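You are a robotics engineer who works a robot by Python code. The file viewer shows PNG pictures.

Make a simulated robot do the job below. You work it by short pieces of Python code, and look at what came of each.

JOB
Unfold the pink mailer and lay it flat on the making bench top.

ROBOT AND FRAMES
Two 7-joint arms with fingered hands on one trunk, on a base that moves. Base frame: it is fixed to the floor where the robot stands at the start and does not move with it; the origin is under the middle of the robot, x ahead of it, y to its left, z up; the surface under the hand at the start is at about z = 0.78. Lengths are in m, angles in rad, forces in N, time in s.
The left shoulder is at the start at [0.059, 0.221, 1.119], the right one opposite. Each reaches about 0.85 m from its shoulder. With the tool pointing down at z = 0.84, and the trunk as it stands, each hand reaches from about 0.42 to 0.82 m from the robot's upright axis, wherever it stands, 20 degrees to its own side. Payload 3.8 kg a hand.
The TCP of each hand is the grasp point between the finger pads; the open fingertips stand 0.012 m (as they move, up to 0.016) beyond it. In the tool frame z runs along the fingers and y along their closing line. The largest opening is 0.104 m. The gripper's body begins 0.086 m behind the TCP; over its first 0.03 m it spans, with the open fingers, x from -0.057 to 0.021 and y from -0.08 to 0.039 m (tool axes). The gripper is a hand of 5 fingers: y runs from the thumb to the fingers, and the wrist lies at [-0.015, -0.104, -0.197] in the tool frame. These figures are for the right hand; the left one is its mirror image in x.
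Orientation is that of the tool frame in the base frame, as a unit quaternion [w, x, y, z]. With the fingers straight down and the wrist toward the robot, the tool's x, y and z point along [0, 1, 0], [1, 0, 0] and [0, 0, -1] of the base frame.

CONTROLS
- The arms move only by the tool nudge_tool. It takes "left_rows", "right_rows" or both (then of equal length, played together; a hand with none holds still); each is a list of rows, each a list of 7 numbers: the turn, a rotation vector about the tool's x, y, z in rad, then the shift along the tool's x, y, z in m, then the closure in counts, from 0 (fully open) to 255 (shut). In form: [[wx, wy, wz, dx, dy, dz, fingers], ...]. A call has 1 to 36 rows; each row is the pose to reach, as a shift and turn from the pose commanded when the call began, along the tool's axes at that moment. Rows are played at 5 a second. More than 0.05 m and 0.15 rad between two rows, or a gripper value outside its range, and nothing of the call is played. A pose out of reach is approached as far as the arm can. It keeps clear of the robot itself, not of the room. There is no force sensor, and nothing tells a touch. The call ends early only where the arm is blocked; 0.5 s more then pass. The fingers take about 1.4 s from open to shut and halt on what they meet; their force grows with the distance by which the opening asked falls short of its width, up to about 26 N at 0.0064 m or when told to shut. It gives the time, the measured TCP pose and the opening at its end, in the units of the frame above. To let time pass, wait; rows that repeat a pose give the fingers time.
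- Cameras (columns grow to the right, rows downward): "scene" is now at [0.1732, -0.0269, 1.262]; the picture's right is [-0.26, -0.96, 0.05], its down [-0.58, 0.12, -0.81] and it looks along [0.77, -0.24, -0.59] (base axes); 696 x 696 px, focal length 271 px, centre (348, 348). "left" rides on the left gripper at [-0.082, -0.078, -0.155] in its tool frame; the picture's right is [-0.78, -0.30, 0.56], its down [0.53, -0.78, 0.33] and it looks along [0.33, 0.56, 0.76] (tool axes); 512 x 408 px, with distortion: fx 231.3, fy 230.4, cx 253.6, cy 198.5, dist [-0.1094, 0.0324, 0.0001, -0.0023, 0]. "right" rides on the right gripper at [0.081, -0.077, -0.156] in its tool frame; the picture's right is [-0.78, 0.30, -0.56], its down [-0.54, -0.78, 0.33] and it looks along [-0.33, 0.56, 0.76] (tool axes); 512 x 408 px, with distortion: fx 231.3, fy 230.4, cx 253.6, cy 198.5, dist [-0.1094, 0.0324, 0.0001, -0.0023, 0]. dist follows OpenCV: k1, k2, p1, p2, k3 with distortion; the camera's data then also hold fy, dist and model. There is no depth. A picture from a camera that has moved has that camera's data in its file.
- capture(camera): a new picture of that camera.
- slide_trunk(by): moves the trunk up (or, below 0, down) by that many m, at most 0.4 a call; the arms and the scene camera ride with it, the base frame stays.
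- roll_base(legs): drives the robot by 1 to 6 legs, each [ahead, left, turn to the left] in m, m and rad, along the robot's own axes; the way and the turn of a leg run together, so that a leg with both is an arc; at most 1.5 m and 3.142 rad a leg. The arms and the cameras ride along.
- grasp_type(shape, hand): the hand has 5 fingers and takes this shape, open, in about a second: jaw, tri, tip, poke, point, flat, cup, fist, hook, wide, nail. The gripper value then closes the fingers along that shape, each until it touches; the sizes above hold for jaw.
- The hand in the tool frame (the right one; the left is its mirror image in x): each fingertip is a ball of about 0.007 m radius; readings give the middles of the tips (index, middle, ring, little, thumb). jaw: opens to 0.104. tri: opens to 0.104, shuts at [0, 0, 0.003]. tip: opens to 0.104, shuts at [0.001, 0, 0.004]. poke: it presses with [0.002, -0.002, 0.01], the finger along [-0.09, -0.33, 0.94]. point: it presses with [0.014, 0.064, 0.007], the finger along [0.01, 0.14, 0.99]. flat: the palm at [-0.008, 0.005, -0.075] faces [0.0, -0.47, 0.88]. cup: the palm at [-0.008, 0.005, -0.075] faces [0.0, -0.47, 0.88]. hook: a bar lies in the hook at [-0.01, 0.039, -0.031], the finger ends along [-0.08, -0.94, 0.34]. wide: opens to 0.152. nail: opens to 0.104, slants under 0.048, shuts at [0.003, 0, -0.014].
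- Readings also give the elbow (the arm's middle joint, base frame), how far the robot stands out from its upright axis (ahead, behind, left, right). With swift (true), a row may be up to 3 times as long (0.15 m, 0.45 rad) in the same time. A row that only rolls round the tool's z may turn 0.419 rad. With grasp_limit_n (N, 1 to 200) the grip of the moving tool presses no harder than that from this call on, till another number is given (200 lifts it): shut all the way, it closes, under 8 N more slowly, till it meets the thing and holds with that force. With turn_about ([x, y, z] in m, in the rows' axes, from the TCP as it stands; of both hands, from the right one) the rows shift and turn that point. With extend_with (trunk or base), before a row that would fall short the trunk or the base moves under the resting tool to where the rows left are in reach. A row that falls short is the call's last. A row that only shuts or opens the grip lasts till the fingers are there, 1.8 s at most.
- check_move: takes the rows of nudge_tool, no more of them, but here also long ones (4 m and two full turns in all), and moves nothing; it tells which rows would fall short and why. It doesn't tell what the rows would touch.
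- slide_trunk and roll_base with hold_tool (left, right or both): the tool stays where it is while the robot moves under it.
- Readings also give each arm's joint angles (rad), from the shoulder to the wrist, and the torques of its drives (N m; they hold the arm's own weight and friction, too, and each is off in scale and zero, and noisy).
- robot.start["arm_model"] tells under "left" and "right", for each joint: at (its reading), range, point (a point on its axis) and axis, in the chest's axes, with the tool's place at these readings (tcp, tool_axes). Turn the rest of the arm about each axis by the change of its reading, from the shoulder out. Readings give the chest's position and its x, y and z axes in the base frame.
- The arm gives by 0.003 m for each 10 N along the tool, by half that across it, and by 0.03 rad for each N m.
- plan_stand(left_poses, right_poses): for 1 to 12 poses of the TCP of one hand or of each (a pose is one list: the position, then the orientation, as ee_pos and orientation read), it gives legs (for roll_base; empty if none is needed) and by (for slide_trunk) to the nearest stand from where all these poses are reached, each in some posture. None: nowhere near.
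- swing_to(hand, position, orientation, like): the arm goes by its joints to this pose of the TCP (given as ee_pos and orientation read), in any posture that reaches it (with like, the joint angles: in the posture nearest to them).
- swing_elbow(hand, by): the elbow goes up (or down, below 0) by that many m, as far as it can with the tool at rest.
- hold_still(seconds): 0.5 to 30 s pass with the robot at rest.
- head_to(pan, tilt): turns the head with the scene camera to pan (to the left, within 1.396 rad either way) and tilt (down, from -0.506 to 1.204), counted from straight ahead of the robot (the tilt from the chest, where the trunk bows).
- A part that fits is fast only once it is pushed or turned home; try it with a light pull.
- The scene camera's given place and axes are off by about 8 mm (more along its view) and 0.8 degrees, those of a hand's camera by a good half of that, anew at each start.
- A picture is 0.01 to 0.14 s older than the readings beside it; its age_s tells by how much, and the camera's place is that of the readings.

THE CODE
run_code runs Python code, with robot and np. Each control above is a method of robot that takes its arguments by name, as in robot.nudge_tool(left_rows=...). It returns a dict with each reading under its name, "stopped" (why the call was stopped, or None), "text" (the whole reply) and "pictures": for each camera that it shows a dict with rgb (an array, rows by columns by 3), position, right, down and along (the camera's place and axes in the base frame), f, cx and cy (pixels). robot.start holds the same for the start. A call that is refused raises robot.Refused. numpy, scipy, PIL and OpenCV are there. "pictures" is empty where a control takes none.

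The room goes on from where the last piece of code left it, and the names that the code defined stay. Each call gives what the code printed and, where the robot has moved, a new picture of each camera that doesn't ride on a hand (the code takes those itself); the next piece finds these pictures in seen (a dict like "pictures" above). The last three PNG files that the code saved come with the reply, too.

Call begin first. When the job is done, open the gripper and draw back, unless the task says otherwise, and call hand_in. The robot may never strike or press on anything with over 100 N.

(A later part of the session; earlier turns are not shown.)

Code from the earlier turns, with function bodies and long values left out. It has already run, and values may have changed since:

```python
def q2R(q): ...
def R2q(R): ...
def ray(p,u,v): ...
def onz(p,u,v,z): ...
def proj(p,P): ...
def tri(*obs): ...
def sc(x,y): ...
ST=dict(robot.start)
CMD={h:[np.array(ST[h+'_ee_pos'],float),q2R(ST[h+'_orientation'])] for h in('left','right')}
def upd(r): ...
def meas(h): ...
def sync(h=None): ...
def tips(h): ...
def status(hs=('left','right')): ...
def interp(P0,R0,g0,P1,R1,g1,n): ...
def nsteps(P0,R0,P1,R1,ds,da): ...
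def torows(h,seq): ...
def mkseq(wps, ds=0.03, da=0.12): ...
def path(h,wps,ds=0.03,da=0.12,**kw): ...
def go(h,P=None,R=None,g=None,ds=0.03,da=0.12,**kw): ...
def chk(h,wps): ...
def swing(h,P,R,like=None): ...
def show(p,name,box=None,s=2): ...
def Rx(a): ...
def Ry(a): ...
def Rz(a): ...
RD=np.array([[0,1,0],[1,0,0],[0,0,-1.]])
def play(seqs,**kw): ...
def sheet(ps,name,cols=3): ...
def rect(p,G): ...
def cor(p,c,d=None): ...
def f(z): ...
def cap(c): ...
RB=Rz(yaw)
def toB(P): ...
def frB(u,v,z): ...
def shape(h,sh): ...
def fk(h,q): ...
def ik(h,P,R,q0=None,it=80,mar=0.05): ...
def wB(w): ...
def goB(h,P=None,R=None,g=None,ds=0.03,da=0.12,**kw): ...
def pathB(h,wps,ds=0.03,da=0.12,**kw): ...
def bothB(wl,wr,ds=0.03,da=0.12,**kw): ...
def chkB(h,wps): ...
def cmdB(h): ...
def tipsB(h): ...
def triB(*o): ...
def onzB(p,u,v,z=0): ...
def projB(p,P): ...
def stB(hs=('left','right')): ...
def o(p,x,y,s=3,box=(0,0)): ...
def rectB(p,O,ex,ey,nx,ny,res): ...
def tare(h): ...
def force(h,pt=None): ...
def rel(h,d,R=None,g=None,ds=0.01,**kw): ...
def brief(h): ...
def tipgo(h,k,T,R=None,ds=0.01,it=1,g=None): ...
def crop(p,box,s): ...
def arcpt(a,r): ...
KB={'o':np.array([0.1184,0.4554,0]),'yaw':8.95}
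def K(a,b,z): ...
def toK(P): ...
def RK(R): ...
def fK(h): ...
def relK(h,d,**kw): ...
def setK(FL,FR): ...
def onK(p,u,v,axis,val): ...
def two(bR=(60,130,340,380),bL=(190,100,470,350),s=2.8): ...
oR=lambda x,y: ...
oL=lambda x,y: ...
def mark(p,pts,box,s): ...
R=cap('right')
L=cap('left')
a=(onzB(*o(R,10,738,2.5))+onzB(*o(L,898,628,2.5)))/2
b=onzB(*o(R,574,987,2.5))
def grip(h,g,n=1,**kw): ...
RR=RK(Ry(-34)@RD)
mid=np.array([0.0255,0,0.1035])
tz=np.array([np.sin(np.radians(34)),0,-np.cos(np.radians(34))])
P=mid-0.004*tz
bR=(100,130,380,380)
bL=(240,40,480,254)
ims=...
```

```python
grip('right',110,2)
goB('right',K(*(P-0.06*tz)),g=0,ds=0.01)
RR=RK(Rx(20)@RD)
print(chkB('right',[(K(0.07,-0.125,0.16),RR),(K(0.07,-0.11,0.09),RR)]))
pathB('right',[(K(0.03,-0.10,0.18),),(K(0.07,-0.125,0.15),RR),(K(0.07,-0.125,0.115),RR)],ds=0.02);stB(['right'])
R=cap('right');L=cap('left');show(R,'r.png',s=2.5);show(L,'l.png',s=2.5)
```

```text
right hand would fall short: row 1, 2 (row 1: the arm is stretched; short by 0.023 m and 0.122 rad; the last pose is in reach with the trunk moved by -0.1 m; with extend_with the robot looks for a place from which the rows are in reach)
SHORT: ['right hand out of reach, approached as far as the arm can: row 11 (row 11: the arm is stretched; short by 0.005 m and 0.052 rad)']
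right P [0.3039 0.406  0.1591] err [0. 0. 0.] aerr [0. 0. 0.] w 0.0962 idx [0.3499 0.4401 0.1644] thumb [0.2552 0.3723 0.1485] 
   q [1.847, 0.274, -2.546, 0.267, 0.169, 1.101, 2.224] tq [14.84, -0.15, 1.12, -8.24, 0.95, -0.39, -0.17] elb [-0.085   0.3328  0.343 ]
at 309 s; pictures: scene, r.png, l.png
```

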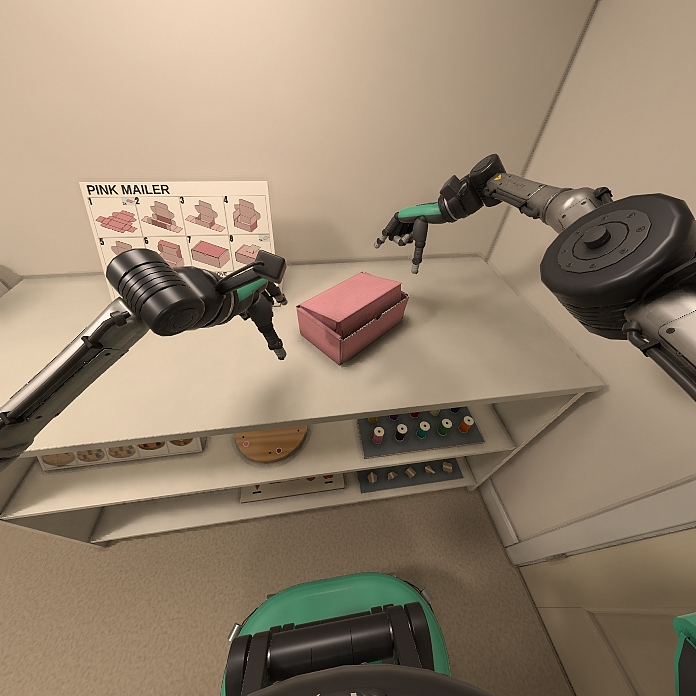

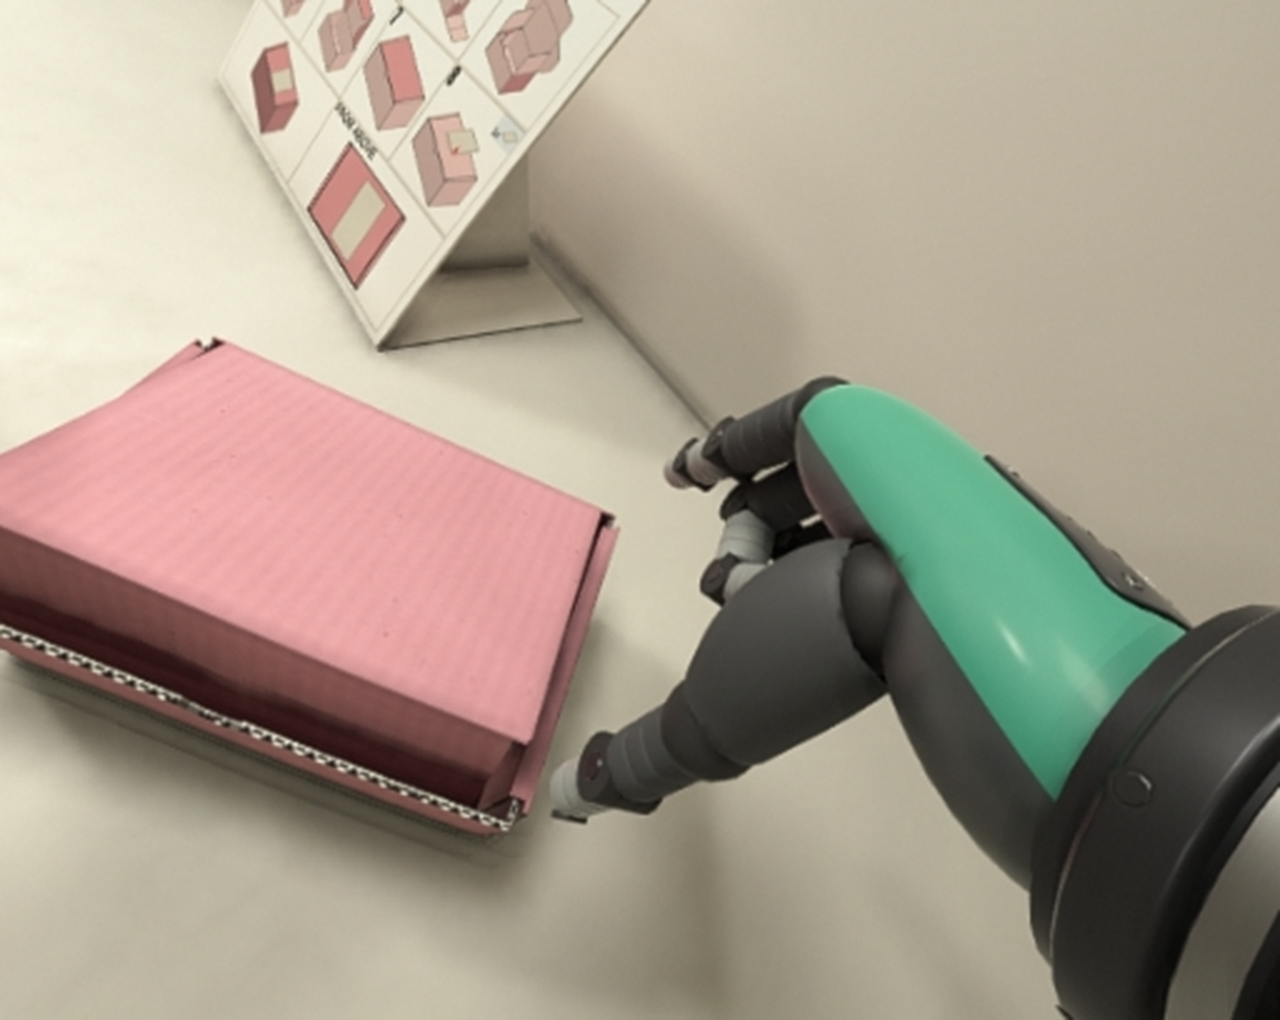

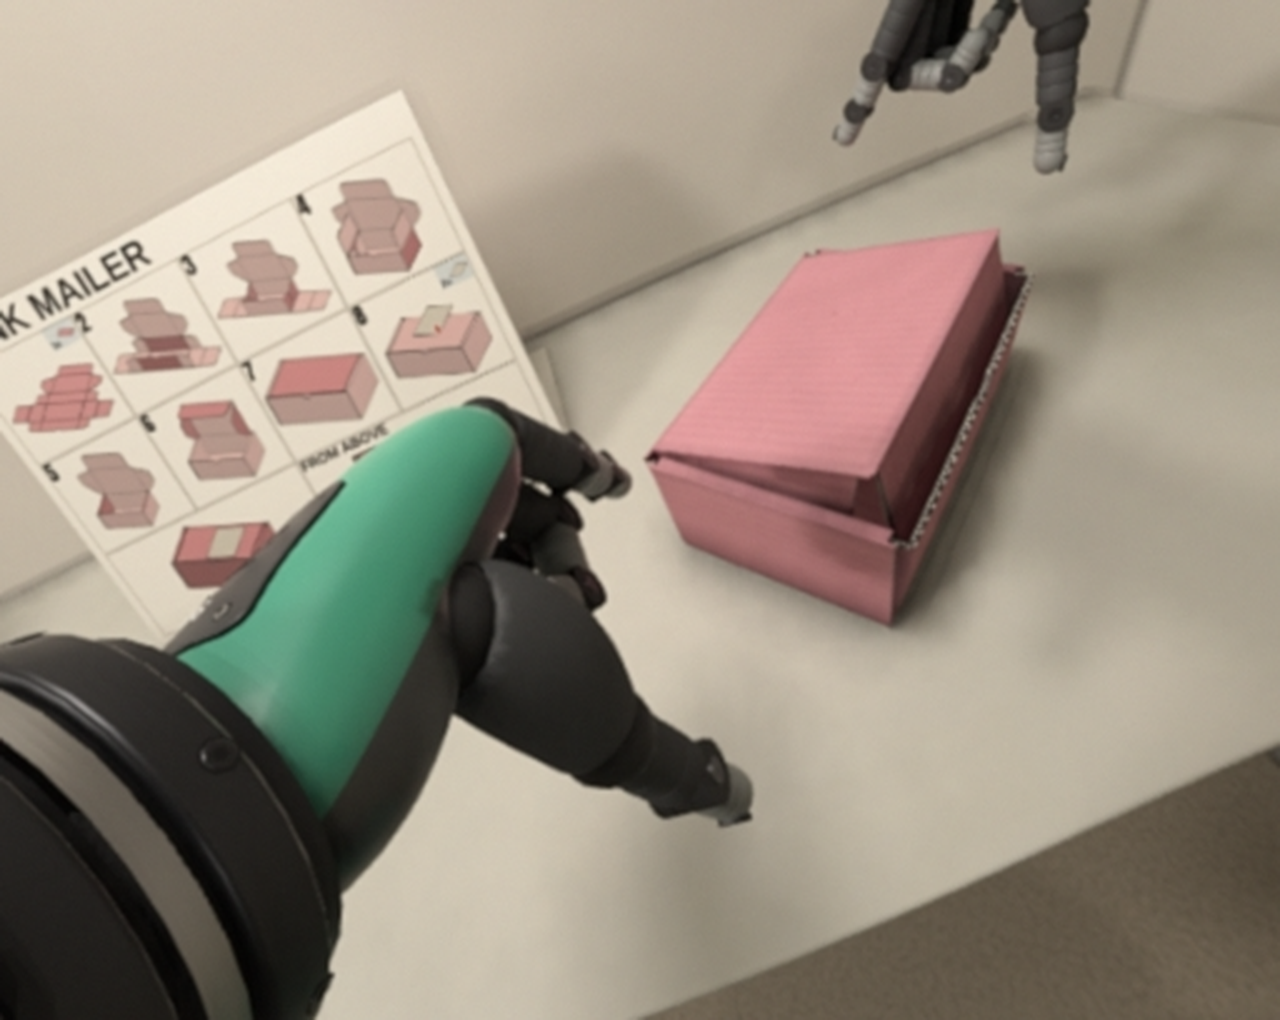

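```python
_play2=play
def play(seqs,check=True,**kw):
    n=len(next(iter(seqs.values())))
    if check and n>2:
        idx=sorted(set(np.linspace(0,n-1,min(n,24)).round().astype(int)))
        t=robot.check_move(**{h+'_rows':torows(h,[s[i] for i in idx]) for h,s in seqs.items()})['text']
        if 'fall short' in t: raise RuntimeError(t)
    return _play2(seqs,**kw)
print('FLb',onzB(*o(L,891,625,2.5)),'BLb',onzB(*o(L,685,541,2.5)),'BLt',triB(o(L,650,462,2.5),o(R,196,340,2.5)),'BRt',triB(o(L,819,249,2.5),o(R,620,529,2.5)),'FRb',onzB(*o(R,492,839,2.5)))
goB('right',[0.14,0.33,0.2],Rz(20)@Ry(-40)@RD);stB(['right'])
RL=RK(Rx(-20)@RD)
print(chkB('left',[(K(0.07,0.125,0.15),RL),(K(0.07,0.11,0.09),RL)]))
```

```text
FLb [0.1214 0.5559 0.    ] BLb [0.2352 0.6397 0.    ] BLt (array([0.2335, 0.6395, 0.0829]), array([0.0007, 0.0007])) BRt (array([0.3705, 0.4555, 0.0816]), array([0.0008, 0.0008])) FRb [0.2597 0.3706 0.    ]
right P [0.1392 0.3269 0.1984] err [-0.0008 -0.0031 -0.0016] aerr [-0.005 -0.002  0.001] w 0.0962 idx [0.1824 0.343  0.2328] thumb [0.097  0.3117 0.1582] 
   q [0.288, 0.517, 0.271, 2.089, -2.171, 0.958, 2.855] tq [6.86, 7.0, 2.66, 6.89, 0.5, -1.1, -0.1] elb [-0.318   0.2476  0.0914]
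every row is in reach
at 316 s; pictures: scene
```

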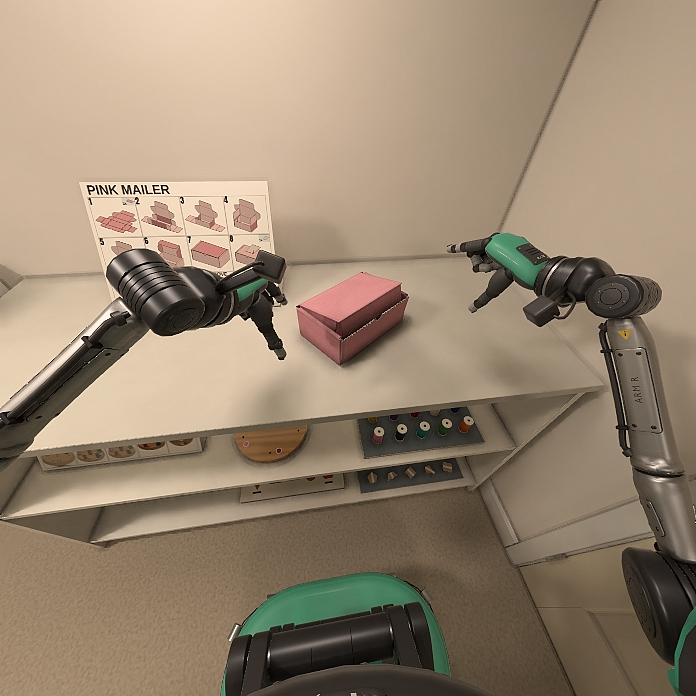

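```python
QR=[0.45,0.9,-0.48,2.1,0.1,-0.9,0.95];QL=[1.05,0.35,-0.85,1.7,0.55,-1.25,1.05]
def swingB(h,P,R,like=None): return swing(h,frB(*P),RB@R,like)
goB('right',[0.14,0.35,0.26])
swingB('right',[0.12,0.33,0.25],Rz(15)@Ry(-30)@RD,QR);stB(['right']);sync('right')
setK([0.121,0.556,0],[0.258,0.3715,0]);print(toK([0.2335,0.6395,0.0829]))
RL=RK(Rx(-20)@RD)
goB('left',K(0.07,0.135,0.14),RL);goB('left',K(0.072,0.112,0.10),ds=0.01);print(toK(tipsB('left'))[[0,4]])
L=cap('left');show(L,'l.png',box=(180,120,440,380),s=4)
```

```text
right P [0.1206 0.3302 0.2502] err [0.0006 0.0002 0.0002] aerr [0.003 0.001 0.002] w 0.0962 idx [0.1702 0.3436 0.2761] thumb [0.0711 0.3174 0.2184] 
   q [0.197, 1.716, 0.005, 2.169, 0.997, -0.464, 0.789] tq [5.69, 10.65, 7.93, -1.91, -0.31, 0.63, -0.15] elb [-0.3477  0.1082  0.3811]
{'o': array([0.1895, 0.4637, 0.    ]), 'yaw': 36.59563795872215} 0.22980263270902712
[0.1401 0.1149 0.0829]
[[0.1289 0.1115 0.0985]
 [0.0118 0.1113 0.1006]]
at 327 s; pictures: scene, l.png
```

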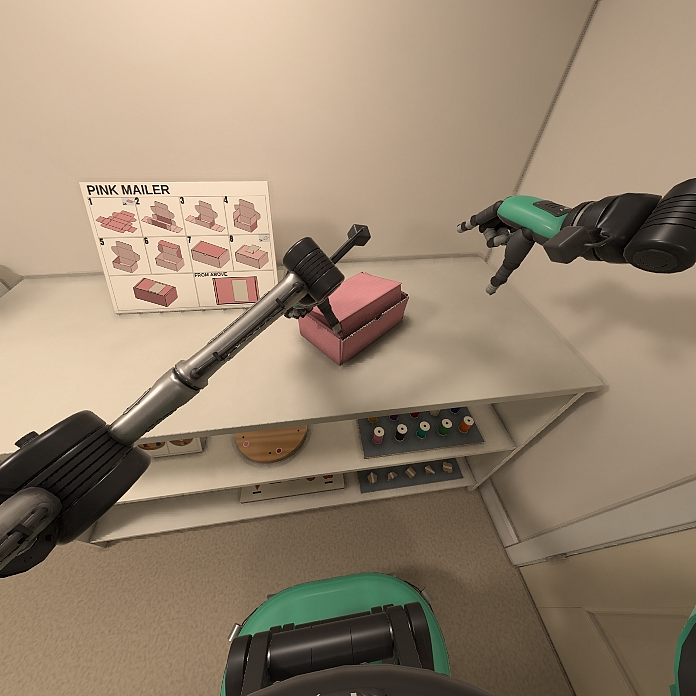

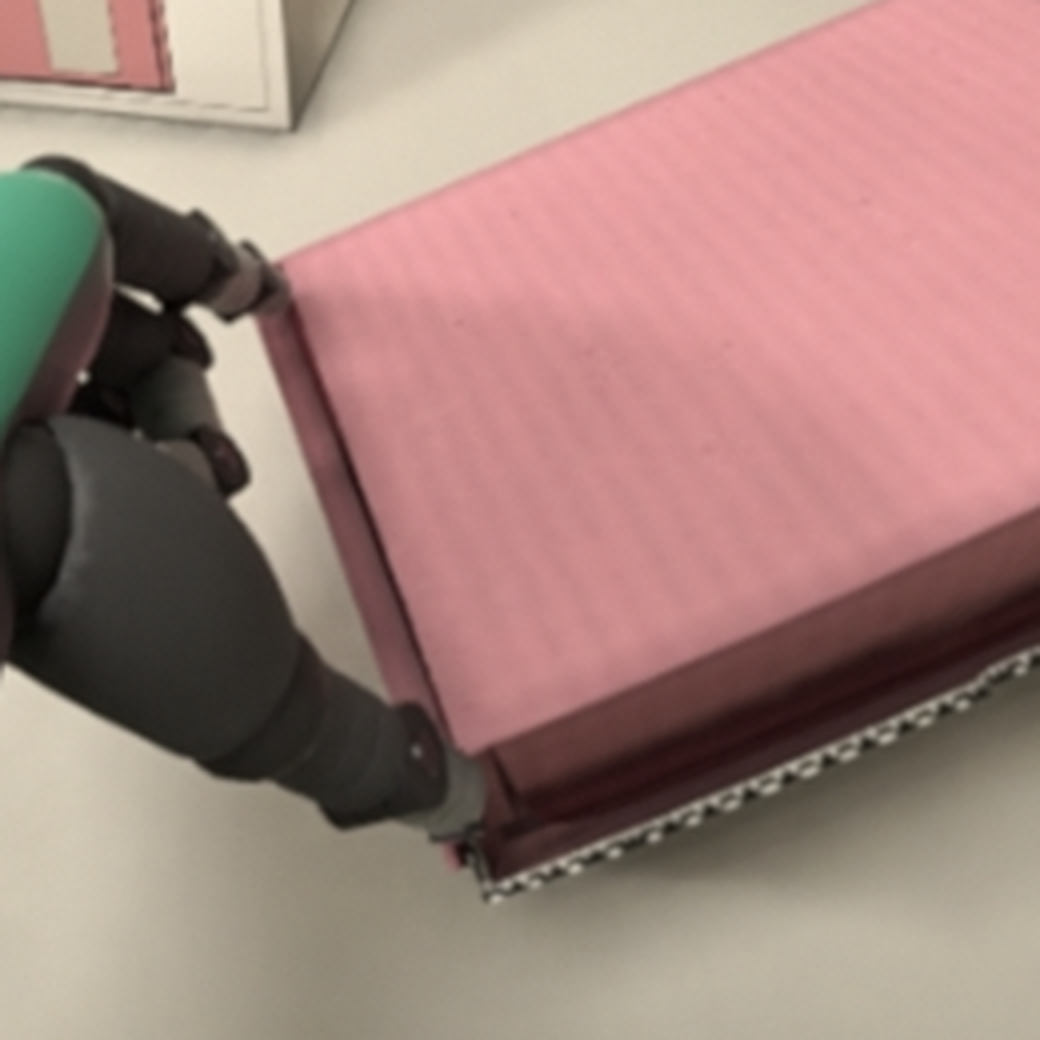

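```python
goB('left',K(0.072,0.1105,0.086),ds=0.004);print(toK(tipsB('left'))[[0,4]])
L1=cap('left')
KB['o']=np.array([0.115,0.468,0]);KB['yaw']=0
goB('left',K(0.072,0.1105,0.086),Rx(-20)@RD,ds=0.006,da=0.04);print(toK(tipsB('left'))[[0,4]])
L=cap('left');sheet([crop(L1,(180,120,440,380),3),crop(L,(180,120,440,380),3)],'l.png',2)
```

```text
[[0.1293 0.1108 0.0881]
 [0.0122 0.1109 0.09  ]]
[[0.1296 0.1128 0.0896]
 [0.0131 0.1126 0.087 ]]
at 334 s; pictures: scene, l.png
```

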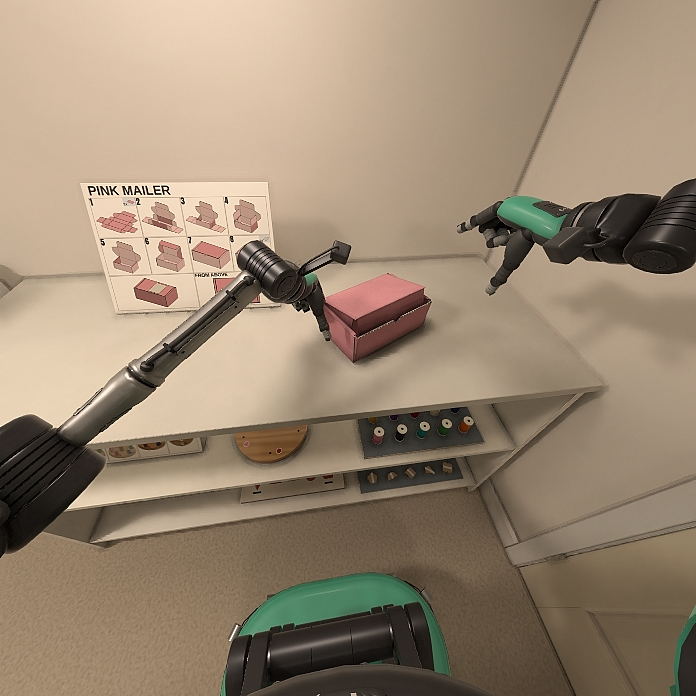

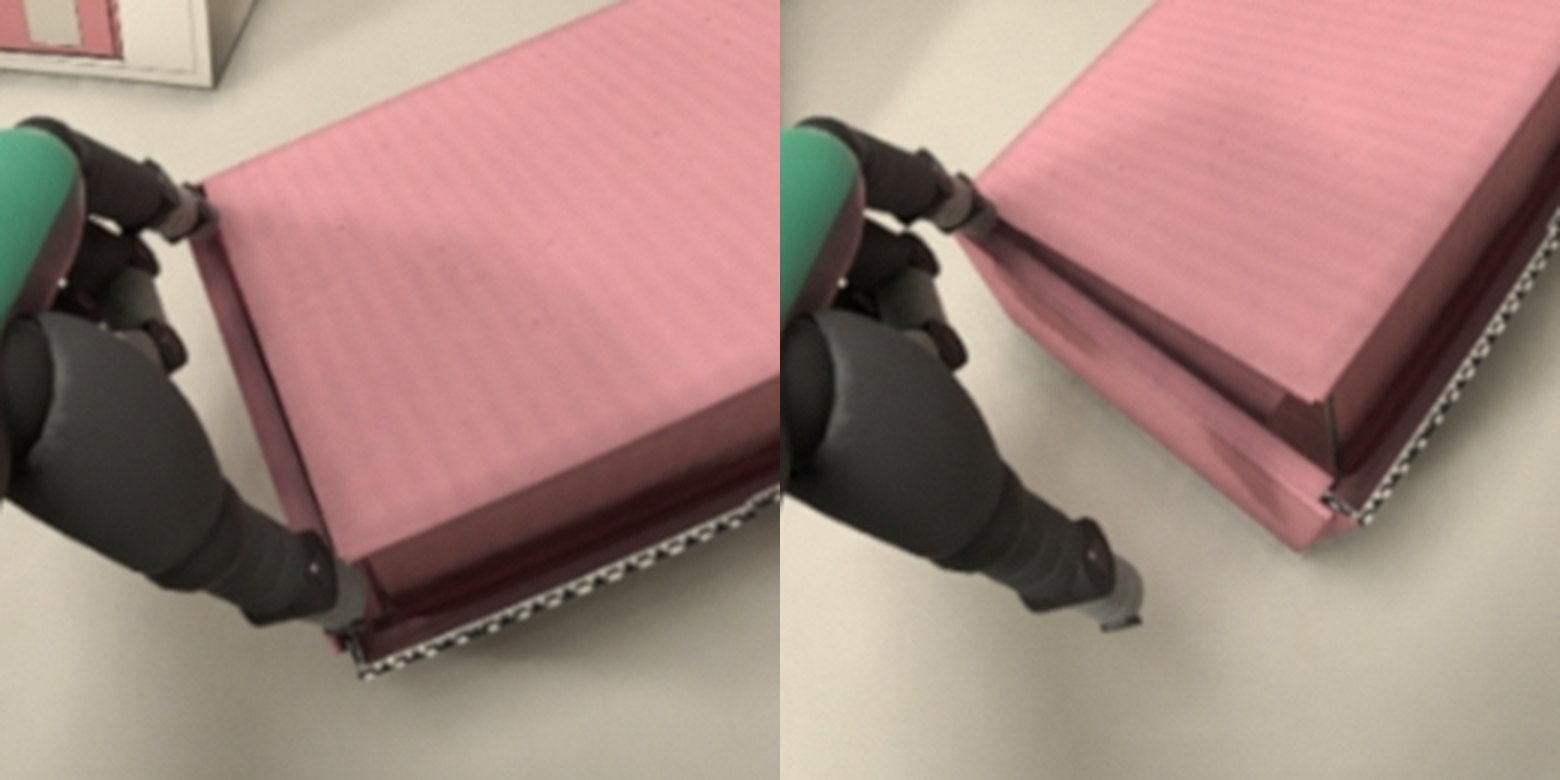

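```python
rel('left',[0,0,0.012],ds=0.004);goB('left',[0.10,0.66,0.15],Rz(-5)@Rx(-20)@Ry(-10)@RD)
shape('left','point');shape('right','point')
goB('right',[0.06,0.36,0.13],Rz(25)@Ry(-12)@RD);stB()
R=cap('right');L=cap('left');show(R,'r.png',s=2.5);show(L,'l.png',s=2.5)
```

```text
point 0.0001 [[-0.0142, 0.066, -0.0012], [0.0086, -0.0065, -0.0544], [0.0232, -0.0111, -0.0576], [0.0357, -0.0103, -0.061], [-0.0179, 0.032, -0.0267]]
point 0.0 [[0.0135, 0.0642, 0.0004], [-0.0092, -0.0081, -0.0551], [-0.0254, -0.0115, -0.0575], [-0.0365, -0.0106, -0.0617], [0.0195, 0.0343, -0.0271]]
left P [0.1016 0.6602 0.1496] err [ 0.0016  0.0002 -0.0004] aerr [-0.001  0.001  0.003] w 0.0001 idx [0.1621 0.6457 0.1643] thumb [0.127  0.6519 0.1864] 
   q [0.935, 0.656, -0.787, 2.115, 0.569, -1.333, 1.107] tq [8.82, 1.3, 9.13, 1.86, -0.48, 0.84, -0.11] elb [-0.1889  1.0014  0.1772]
right P [0.0611 0.3589 0.128 ] err [ 0.0011 -0.0011 -0.002 ] aerr [-0.002 -0.001  0.002] w 0.096 idx [0.1108 0.3974 0.141 ] thumb [0.0759 0.3853 0.1603] 
   q [-0.096, 1.883, 0.026, 2.211, 1.199, -0.384, 0.586] tq [5.84, 9.52, 7.19, -1.91, -0.19, 0.65, -0.08] elb [-0.3234  0.12    0.4187]
at 344 s; pictures: scene, r.png, l.png
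```

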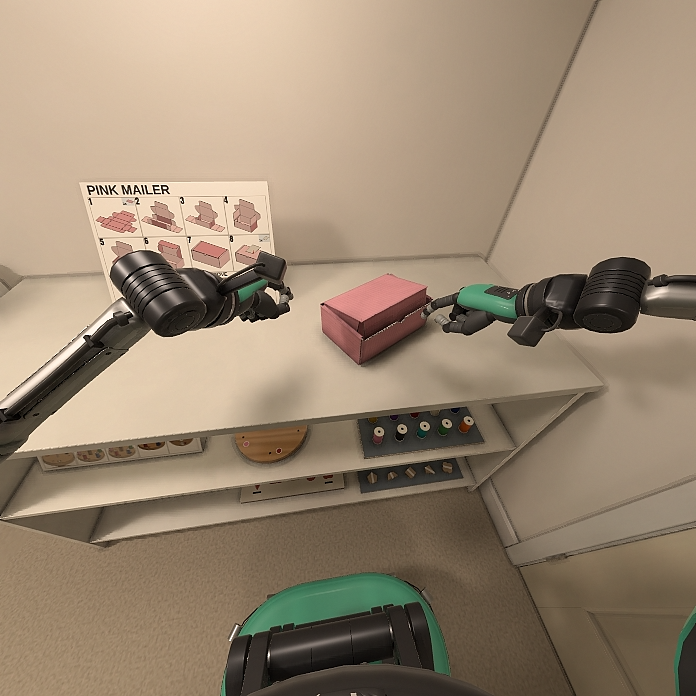

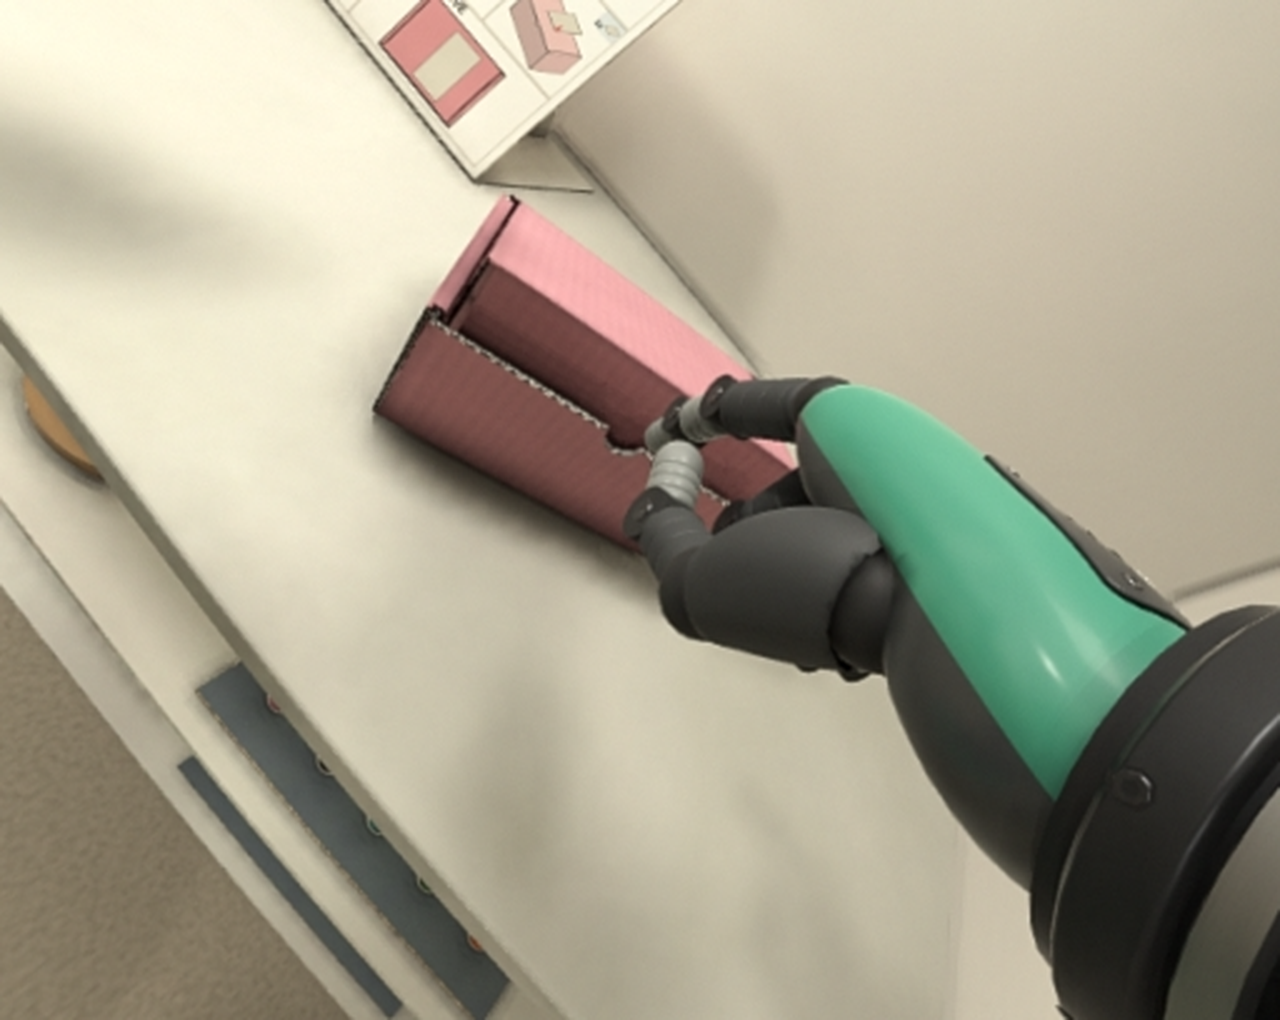

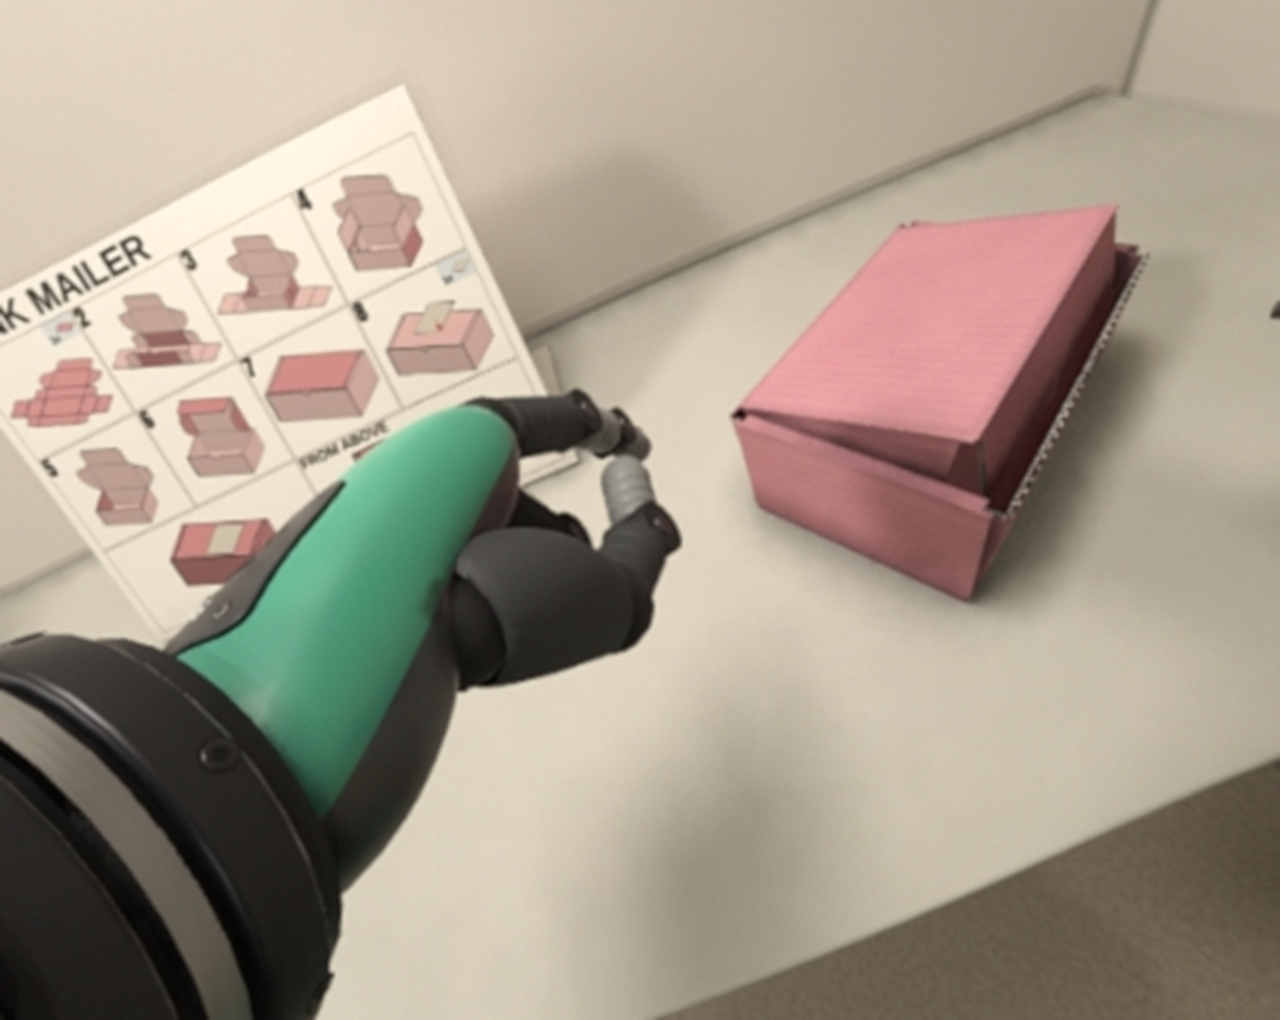

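```python
FL=(onzB(*o(R,372,408,2.5))+onzB(*o(L,971,602,2.5)))/2;BL=onzB(*o(L,759,506,2.5));print(onzB(*o(R,372,408,2.5)),onzB(*o(L,971,602,2.5)),BL)
BLt=triB(o(R,507,196,2.5),o(L,732,418,2.5))[0];BRt=onzB(*o(L,912,221,2.5),0.082);print(BLt,BRt)
d=(BLt-BRt)*[1,1,0];d/=np.linalg.norm(d);setK(FL,FL-0.23*d);print(toK(BL),toK(BLt))
print('lidFL',toK(triB(o(R,488,258,2.5),o(L,976,442,2.5))[0]),'wallFLt',toK(triB(o(R,429,319,2.5),o(L,1008,521,2.5))[0]),'wallFRt',onK(*o(L,1150,255,2.5),2,0.079))
print('notch',onK(*o(R,606,430,2.5),2,0.079),onK(*o(R,645,454,2.5),2,0.079))
print('dust',onK(*o(L,967,443,2.5),1,0.103),onK(*o(L,947,477,2.5),1,0.103),'flap',onK(*o(L,983,470,2.5),1,0.097))
RR=RK(Ry(-6)@RD);RL=RK(Rx(-75)@RD)
def tipP(h,k,T,R): return np.array(T)-R@np.array(ST[h+'_fingertips'][k])
print(chkB('right',[(tipP('right',0,K(-0.008,0,0.076),RR),RR)]))
print(chkB('left',[(tipP('left',0,K(0.035,0.14,0.10),RL),RL),(tipP('left',0,K(0.035,0.095,0.09),RL),RL),(tipP('left',0,K(0.1,0.085,0.18),RL),RL)]))
```

```text
[0.1206 0.5151 0.    ] [0.1165 0.512  0.    ] [0.2382 0.5852 0.    ]
[0.2438 0.5867 0.0803] [0.3563 0.3896 0.082 ]
{'o': array([0.1756, 0.4136, 0.    ]), 'yaw': 29.724442453612685} 0.23
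[0.1395 0.1179 0.    ] [0.1451 0.1165 0.0803]
lidFL [0.0143 0.1043 0.1118] wallFLt [-0.0073  0.1126  0.0804] wallFRt [-0.0045 -0.11    0.079 ]
notch [-0.0021  0.0109  0.079 ] [-0.0012 -0.0149  0.079 ]
dust [0.0181 0.103  0.1065] [0.0247 0.103  0.0795] flap [0.0109 0.097  0.086 ]
every row is in reach
every row is in reach
at 344 s; pictures: scene
```

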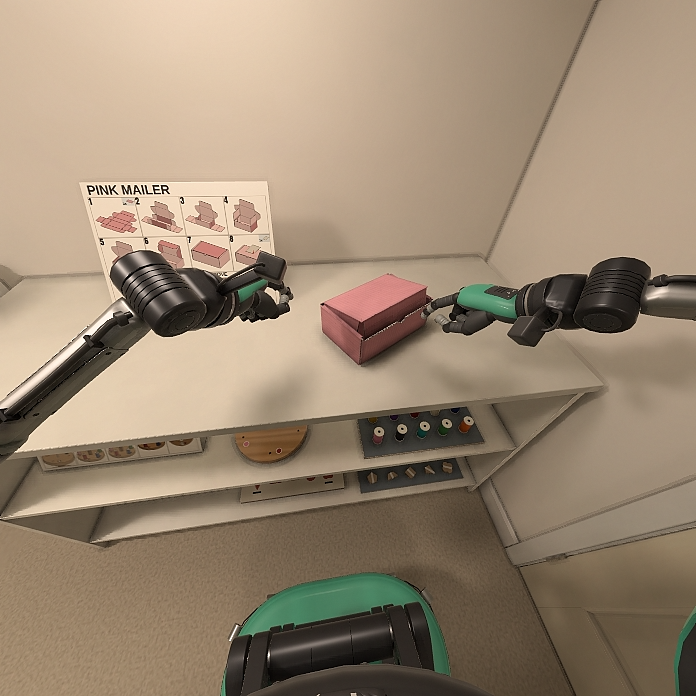

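```python
tipgo('right',0,K(-0.012,-0.002,0.115),RR,ds=0.02);tipgo('right',0,K(-0.005,-0.002,0.09),ds=0.008)
tipgo('left',0,K(0.035,0.17,0.12),RL,ds=0.025);tipgo('left',0,K(0.035,0.128,0.095),ds=0.012);stB();print(toK(tipsB('right')[0]),toK(tipsB('left')[0]))
R=cap('right');L=cap('left');S=cap('scene');bR=(110,40,330,260);bL=(200,80,420,300)
sheet([mark(R,[(tipsB('right')[0],0.007),(tipsB('left')[0],0.007)],bR,3.6),mark(L,[(tipsB('right')[0],0.007),(tipsB('left')[0],0.007)],bL,3.6)],'a.png',2)
```

```text
left P [0.0862 0.5169 0.0808] err [-0.0003  0.0024 -0.0009] aerr [0.002 0.001 0.002] w 0.0001 idx [0.1422 0.5447 0.0941] thumb [0.1024 0.5513 0.1058] 
   q [0.314, 0.206, -0.817, 1.916, -0.562, -0.696, 2.206] tq [5.27, -2.71, 4.01, 4.58, -0.58, 0.87, -0.1] elb [-0.3111  0.8789  0.0534]
right P [0.124  0.3656 0.0818] err [-0.0008 -0.001  -0.0017] aerr [-0.005  0.    -0.001] w 0.096 idx [0.1714 0.4084 0.088 ] thumb [0.1396 0.3948 0.1112] 
   q [-0.63, 2.203, 0.38, 1.868, 1.726, -0.232, 0.188] tq [9.0, 4.55, 6.35, -3.76, 0.02, 0.77, -0.1] elb [-0.2277  0.165   0.4462]
[-0.0062 -0.0025  0.088 ] [0.036  0.1303 0.0941]
at 351 s; pictures: scene, a.png
```

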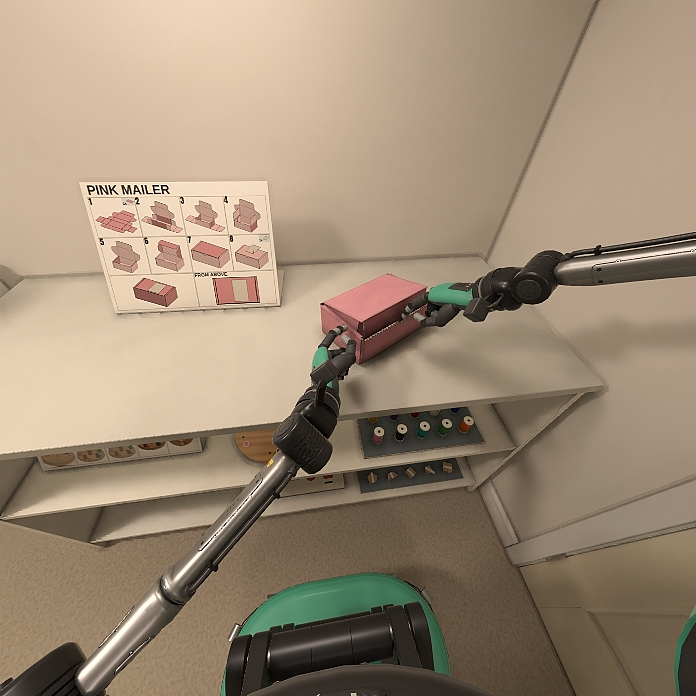

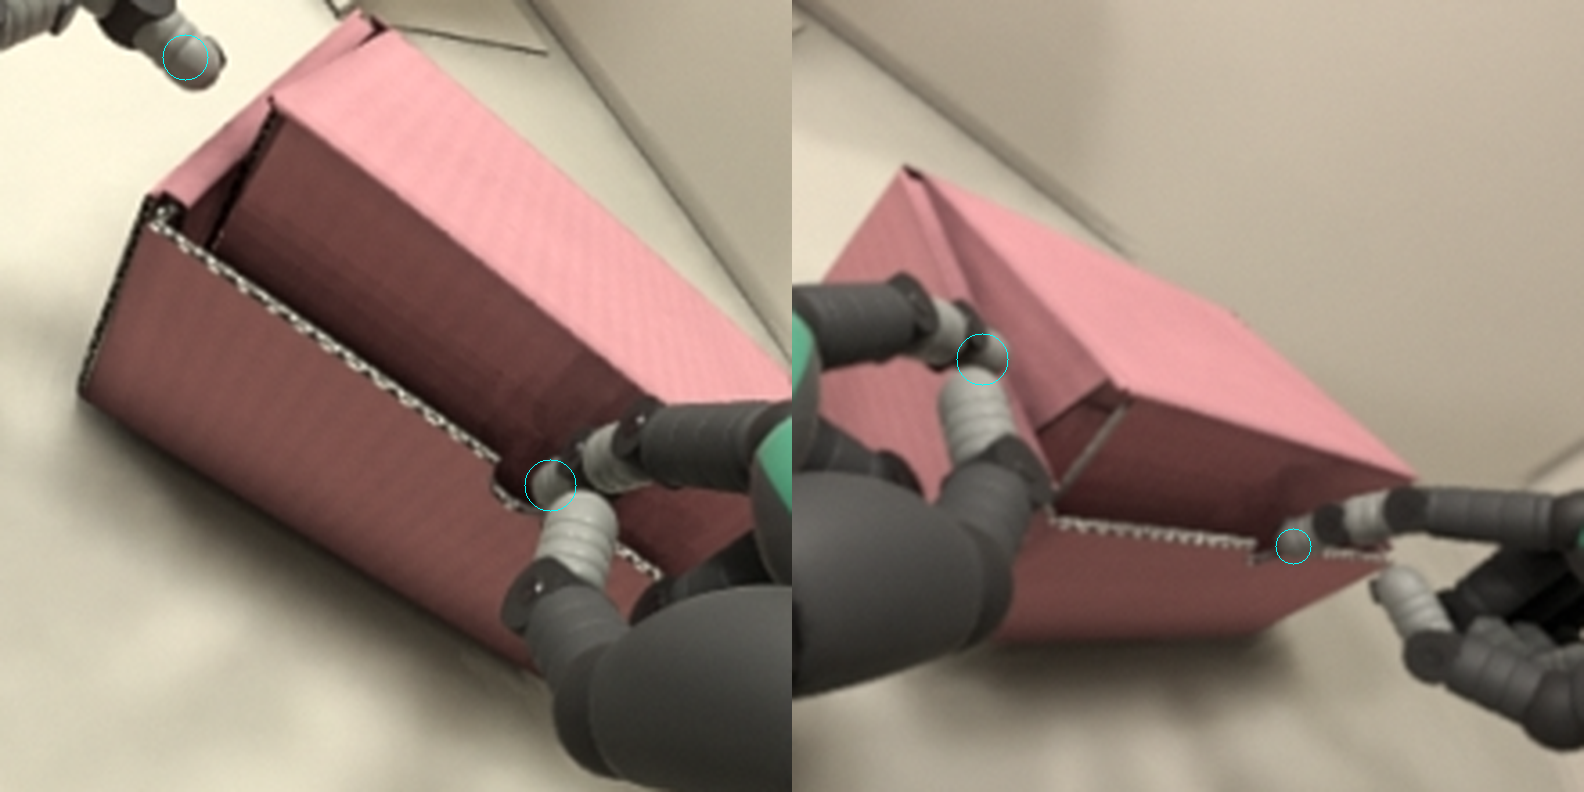

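```python
oR=lambda x,y:o(R,x,y,3.6,bR[:2]);oL=lambda x,y:o(L,x-792,y,3.6,bL[:2])
nL=toK(triB(oR(497,463),oL(1255,545))[0]);ti=toK(triB(oR(551,484),oL(1294,543))[0]);print(nL,ti)
print('lidFL',toK(triB(oR(274,97),oL(1122,389))[0]),'wallFL',toK(triB(oR(150,226),oL(1052,524))[0]),'lidx',toK(triB(oR(196,66),oL(985,355))[0]))
d=np.array([nL[0]+0.0012,nL[1]-0.011,0])-ti*[1,1,0];print(d)
relK('right',d+[0,0,-0.005],ds=0.003);tare('right');print(toK(tipsB('right')[0]))
for i in range(3):
    relK('right',[0,0,-0.005],ds=0.0025);print(toK(tipsB('right')[0]),fK('right'))
sheet(two(bR,bL,3.6),'a.png',2)
```

```text
[-0.0033  0.0107  0.0813] [-0.0059 -0.0025  0.0887]
lidFL [0.017  0.1035 0.1125] wallFL [-0.005   0.1108  0.0795] lidx [0.0384 0.1279 0.093 ]
[0.0038 0.0022 0.    ]
[-0.002   0.0002  0.086 ]
[-0.0026  0.0006  0.0798] [-1.4  0.9  1.7]
[-0.0018 -0.0003  0.0762] [-4.   0.6  0.3]
[ 0.0015 -0.0005  0.076 ] [-7.6  0.3  0.4]
at 355 s; pictures: scene, a.png
```

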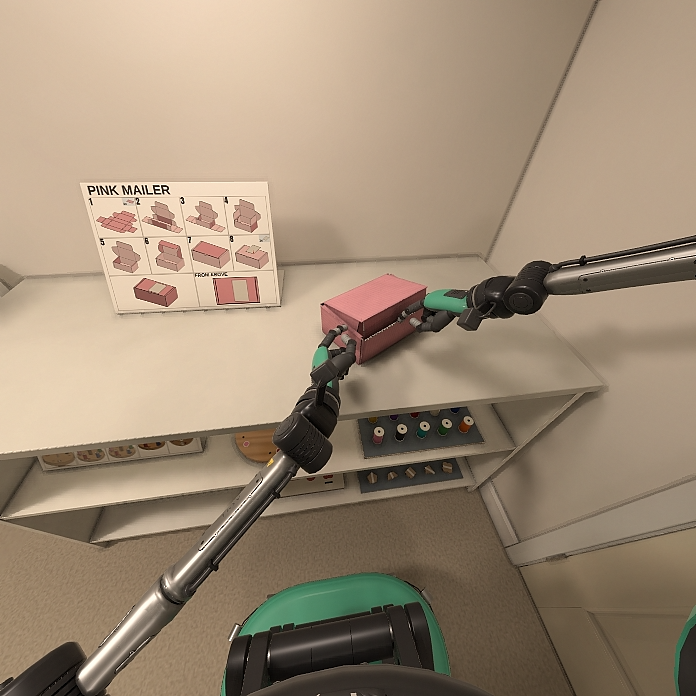

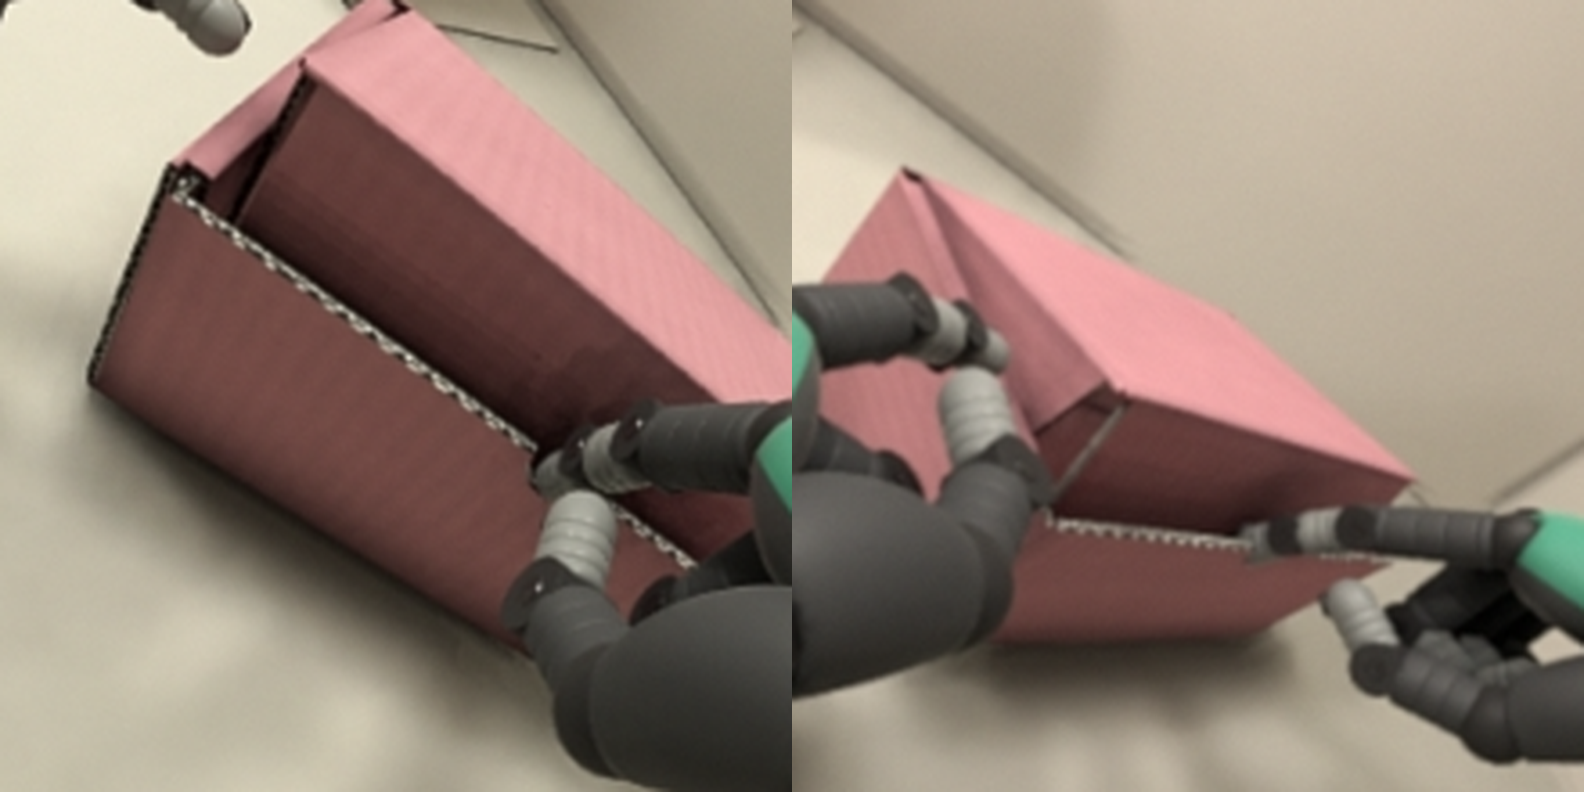

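```python
stB(['right'])
relK('right',[-0.001,0,-0.003],ds=0.002);stB(['right'])
tipgo('left',0,K(0.030,0.113,0.0915),ds=0.004);print(toK(tipsB('left')[0]))
ims=[];bR=(110,20,330,220);bL=(200,100,420,300)
for d in([0,-0.006,0],[0,-0.006,0.001],[0,-0.005,0.002]):
    relK('left',d,ds=0.002);print(toK(tipsB('left')[0]),toK(tipsB('right')[0]));ims+=two(bR,bL,3)
sheet(ims,'a.png',2)
```

```text
right P [0.1276 0.3702 0.0678] err [ 0.0006 -0.0003  0.0043] aerr [ 0.001 -0.013  0.   ] w 0.0001 idx [0.1771 0.4139 0.076 ] thumb [0.1427 0.3991 0.0976] 
   q [-0.668, 2.253, 0.354, 1.852, 1.663, -0.15, 0.272] tq [7.45, 4.13, 3.22, -3.1, -0.19, -0.31, -0.16] elb [-0.2145  0.1759  0.4462]
right P [0.1257 0.37   0.0616] err [-0.0004  0.0001  0.0011] aerr [-0.002 -0.006 -0.003] w 0.0962 idx [0.1719 0.4114 0.0679] thumb [0.1411 0.3991 0.0912] 
   q [-0.679, 2.265, 0.347, 1.847, 1.651, -0.141, 0.291] tq [8.23, 4.59, 4.65, -4.09, 0.01, 0.26, -0.16] elb [-0.2103  0.1797  0.4486]
[0.0313 0.1132 0.0934]
[0.032  0.1097 0.0906] [-0.0031 -0.0013  0.0654]
[0.0302 0.102  0.0928] [-0.0031 -0.0009  0.0654]
[0.0304 0.0982 0.0971] [-0.0026 -0.0019  0.0662]
at 360 s; pictures: scene, a.png
```

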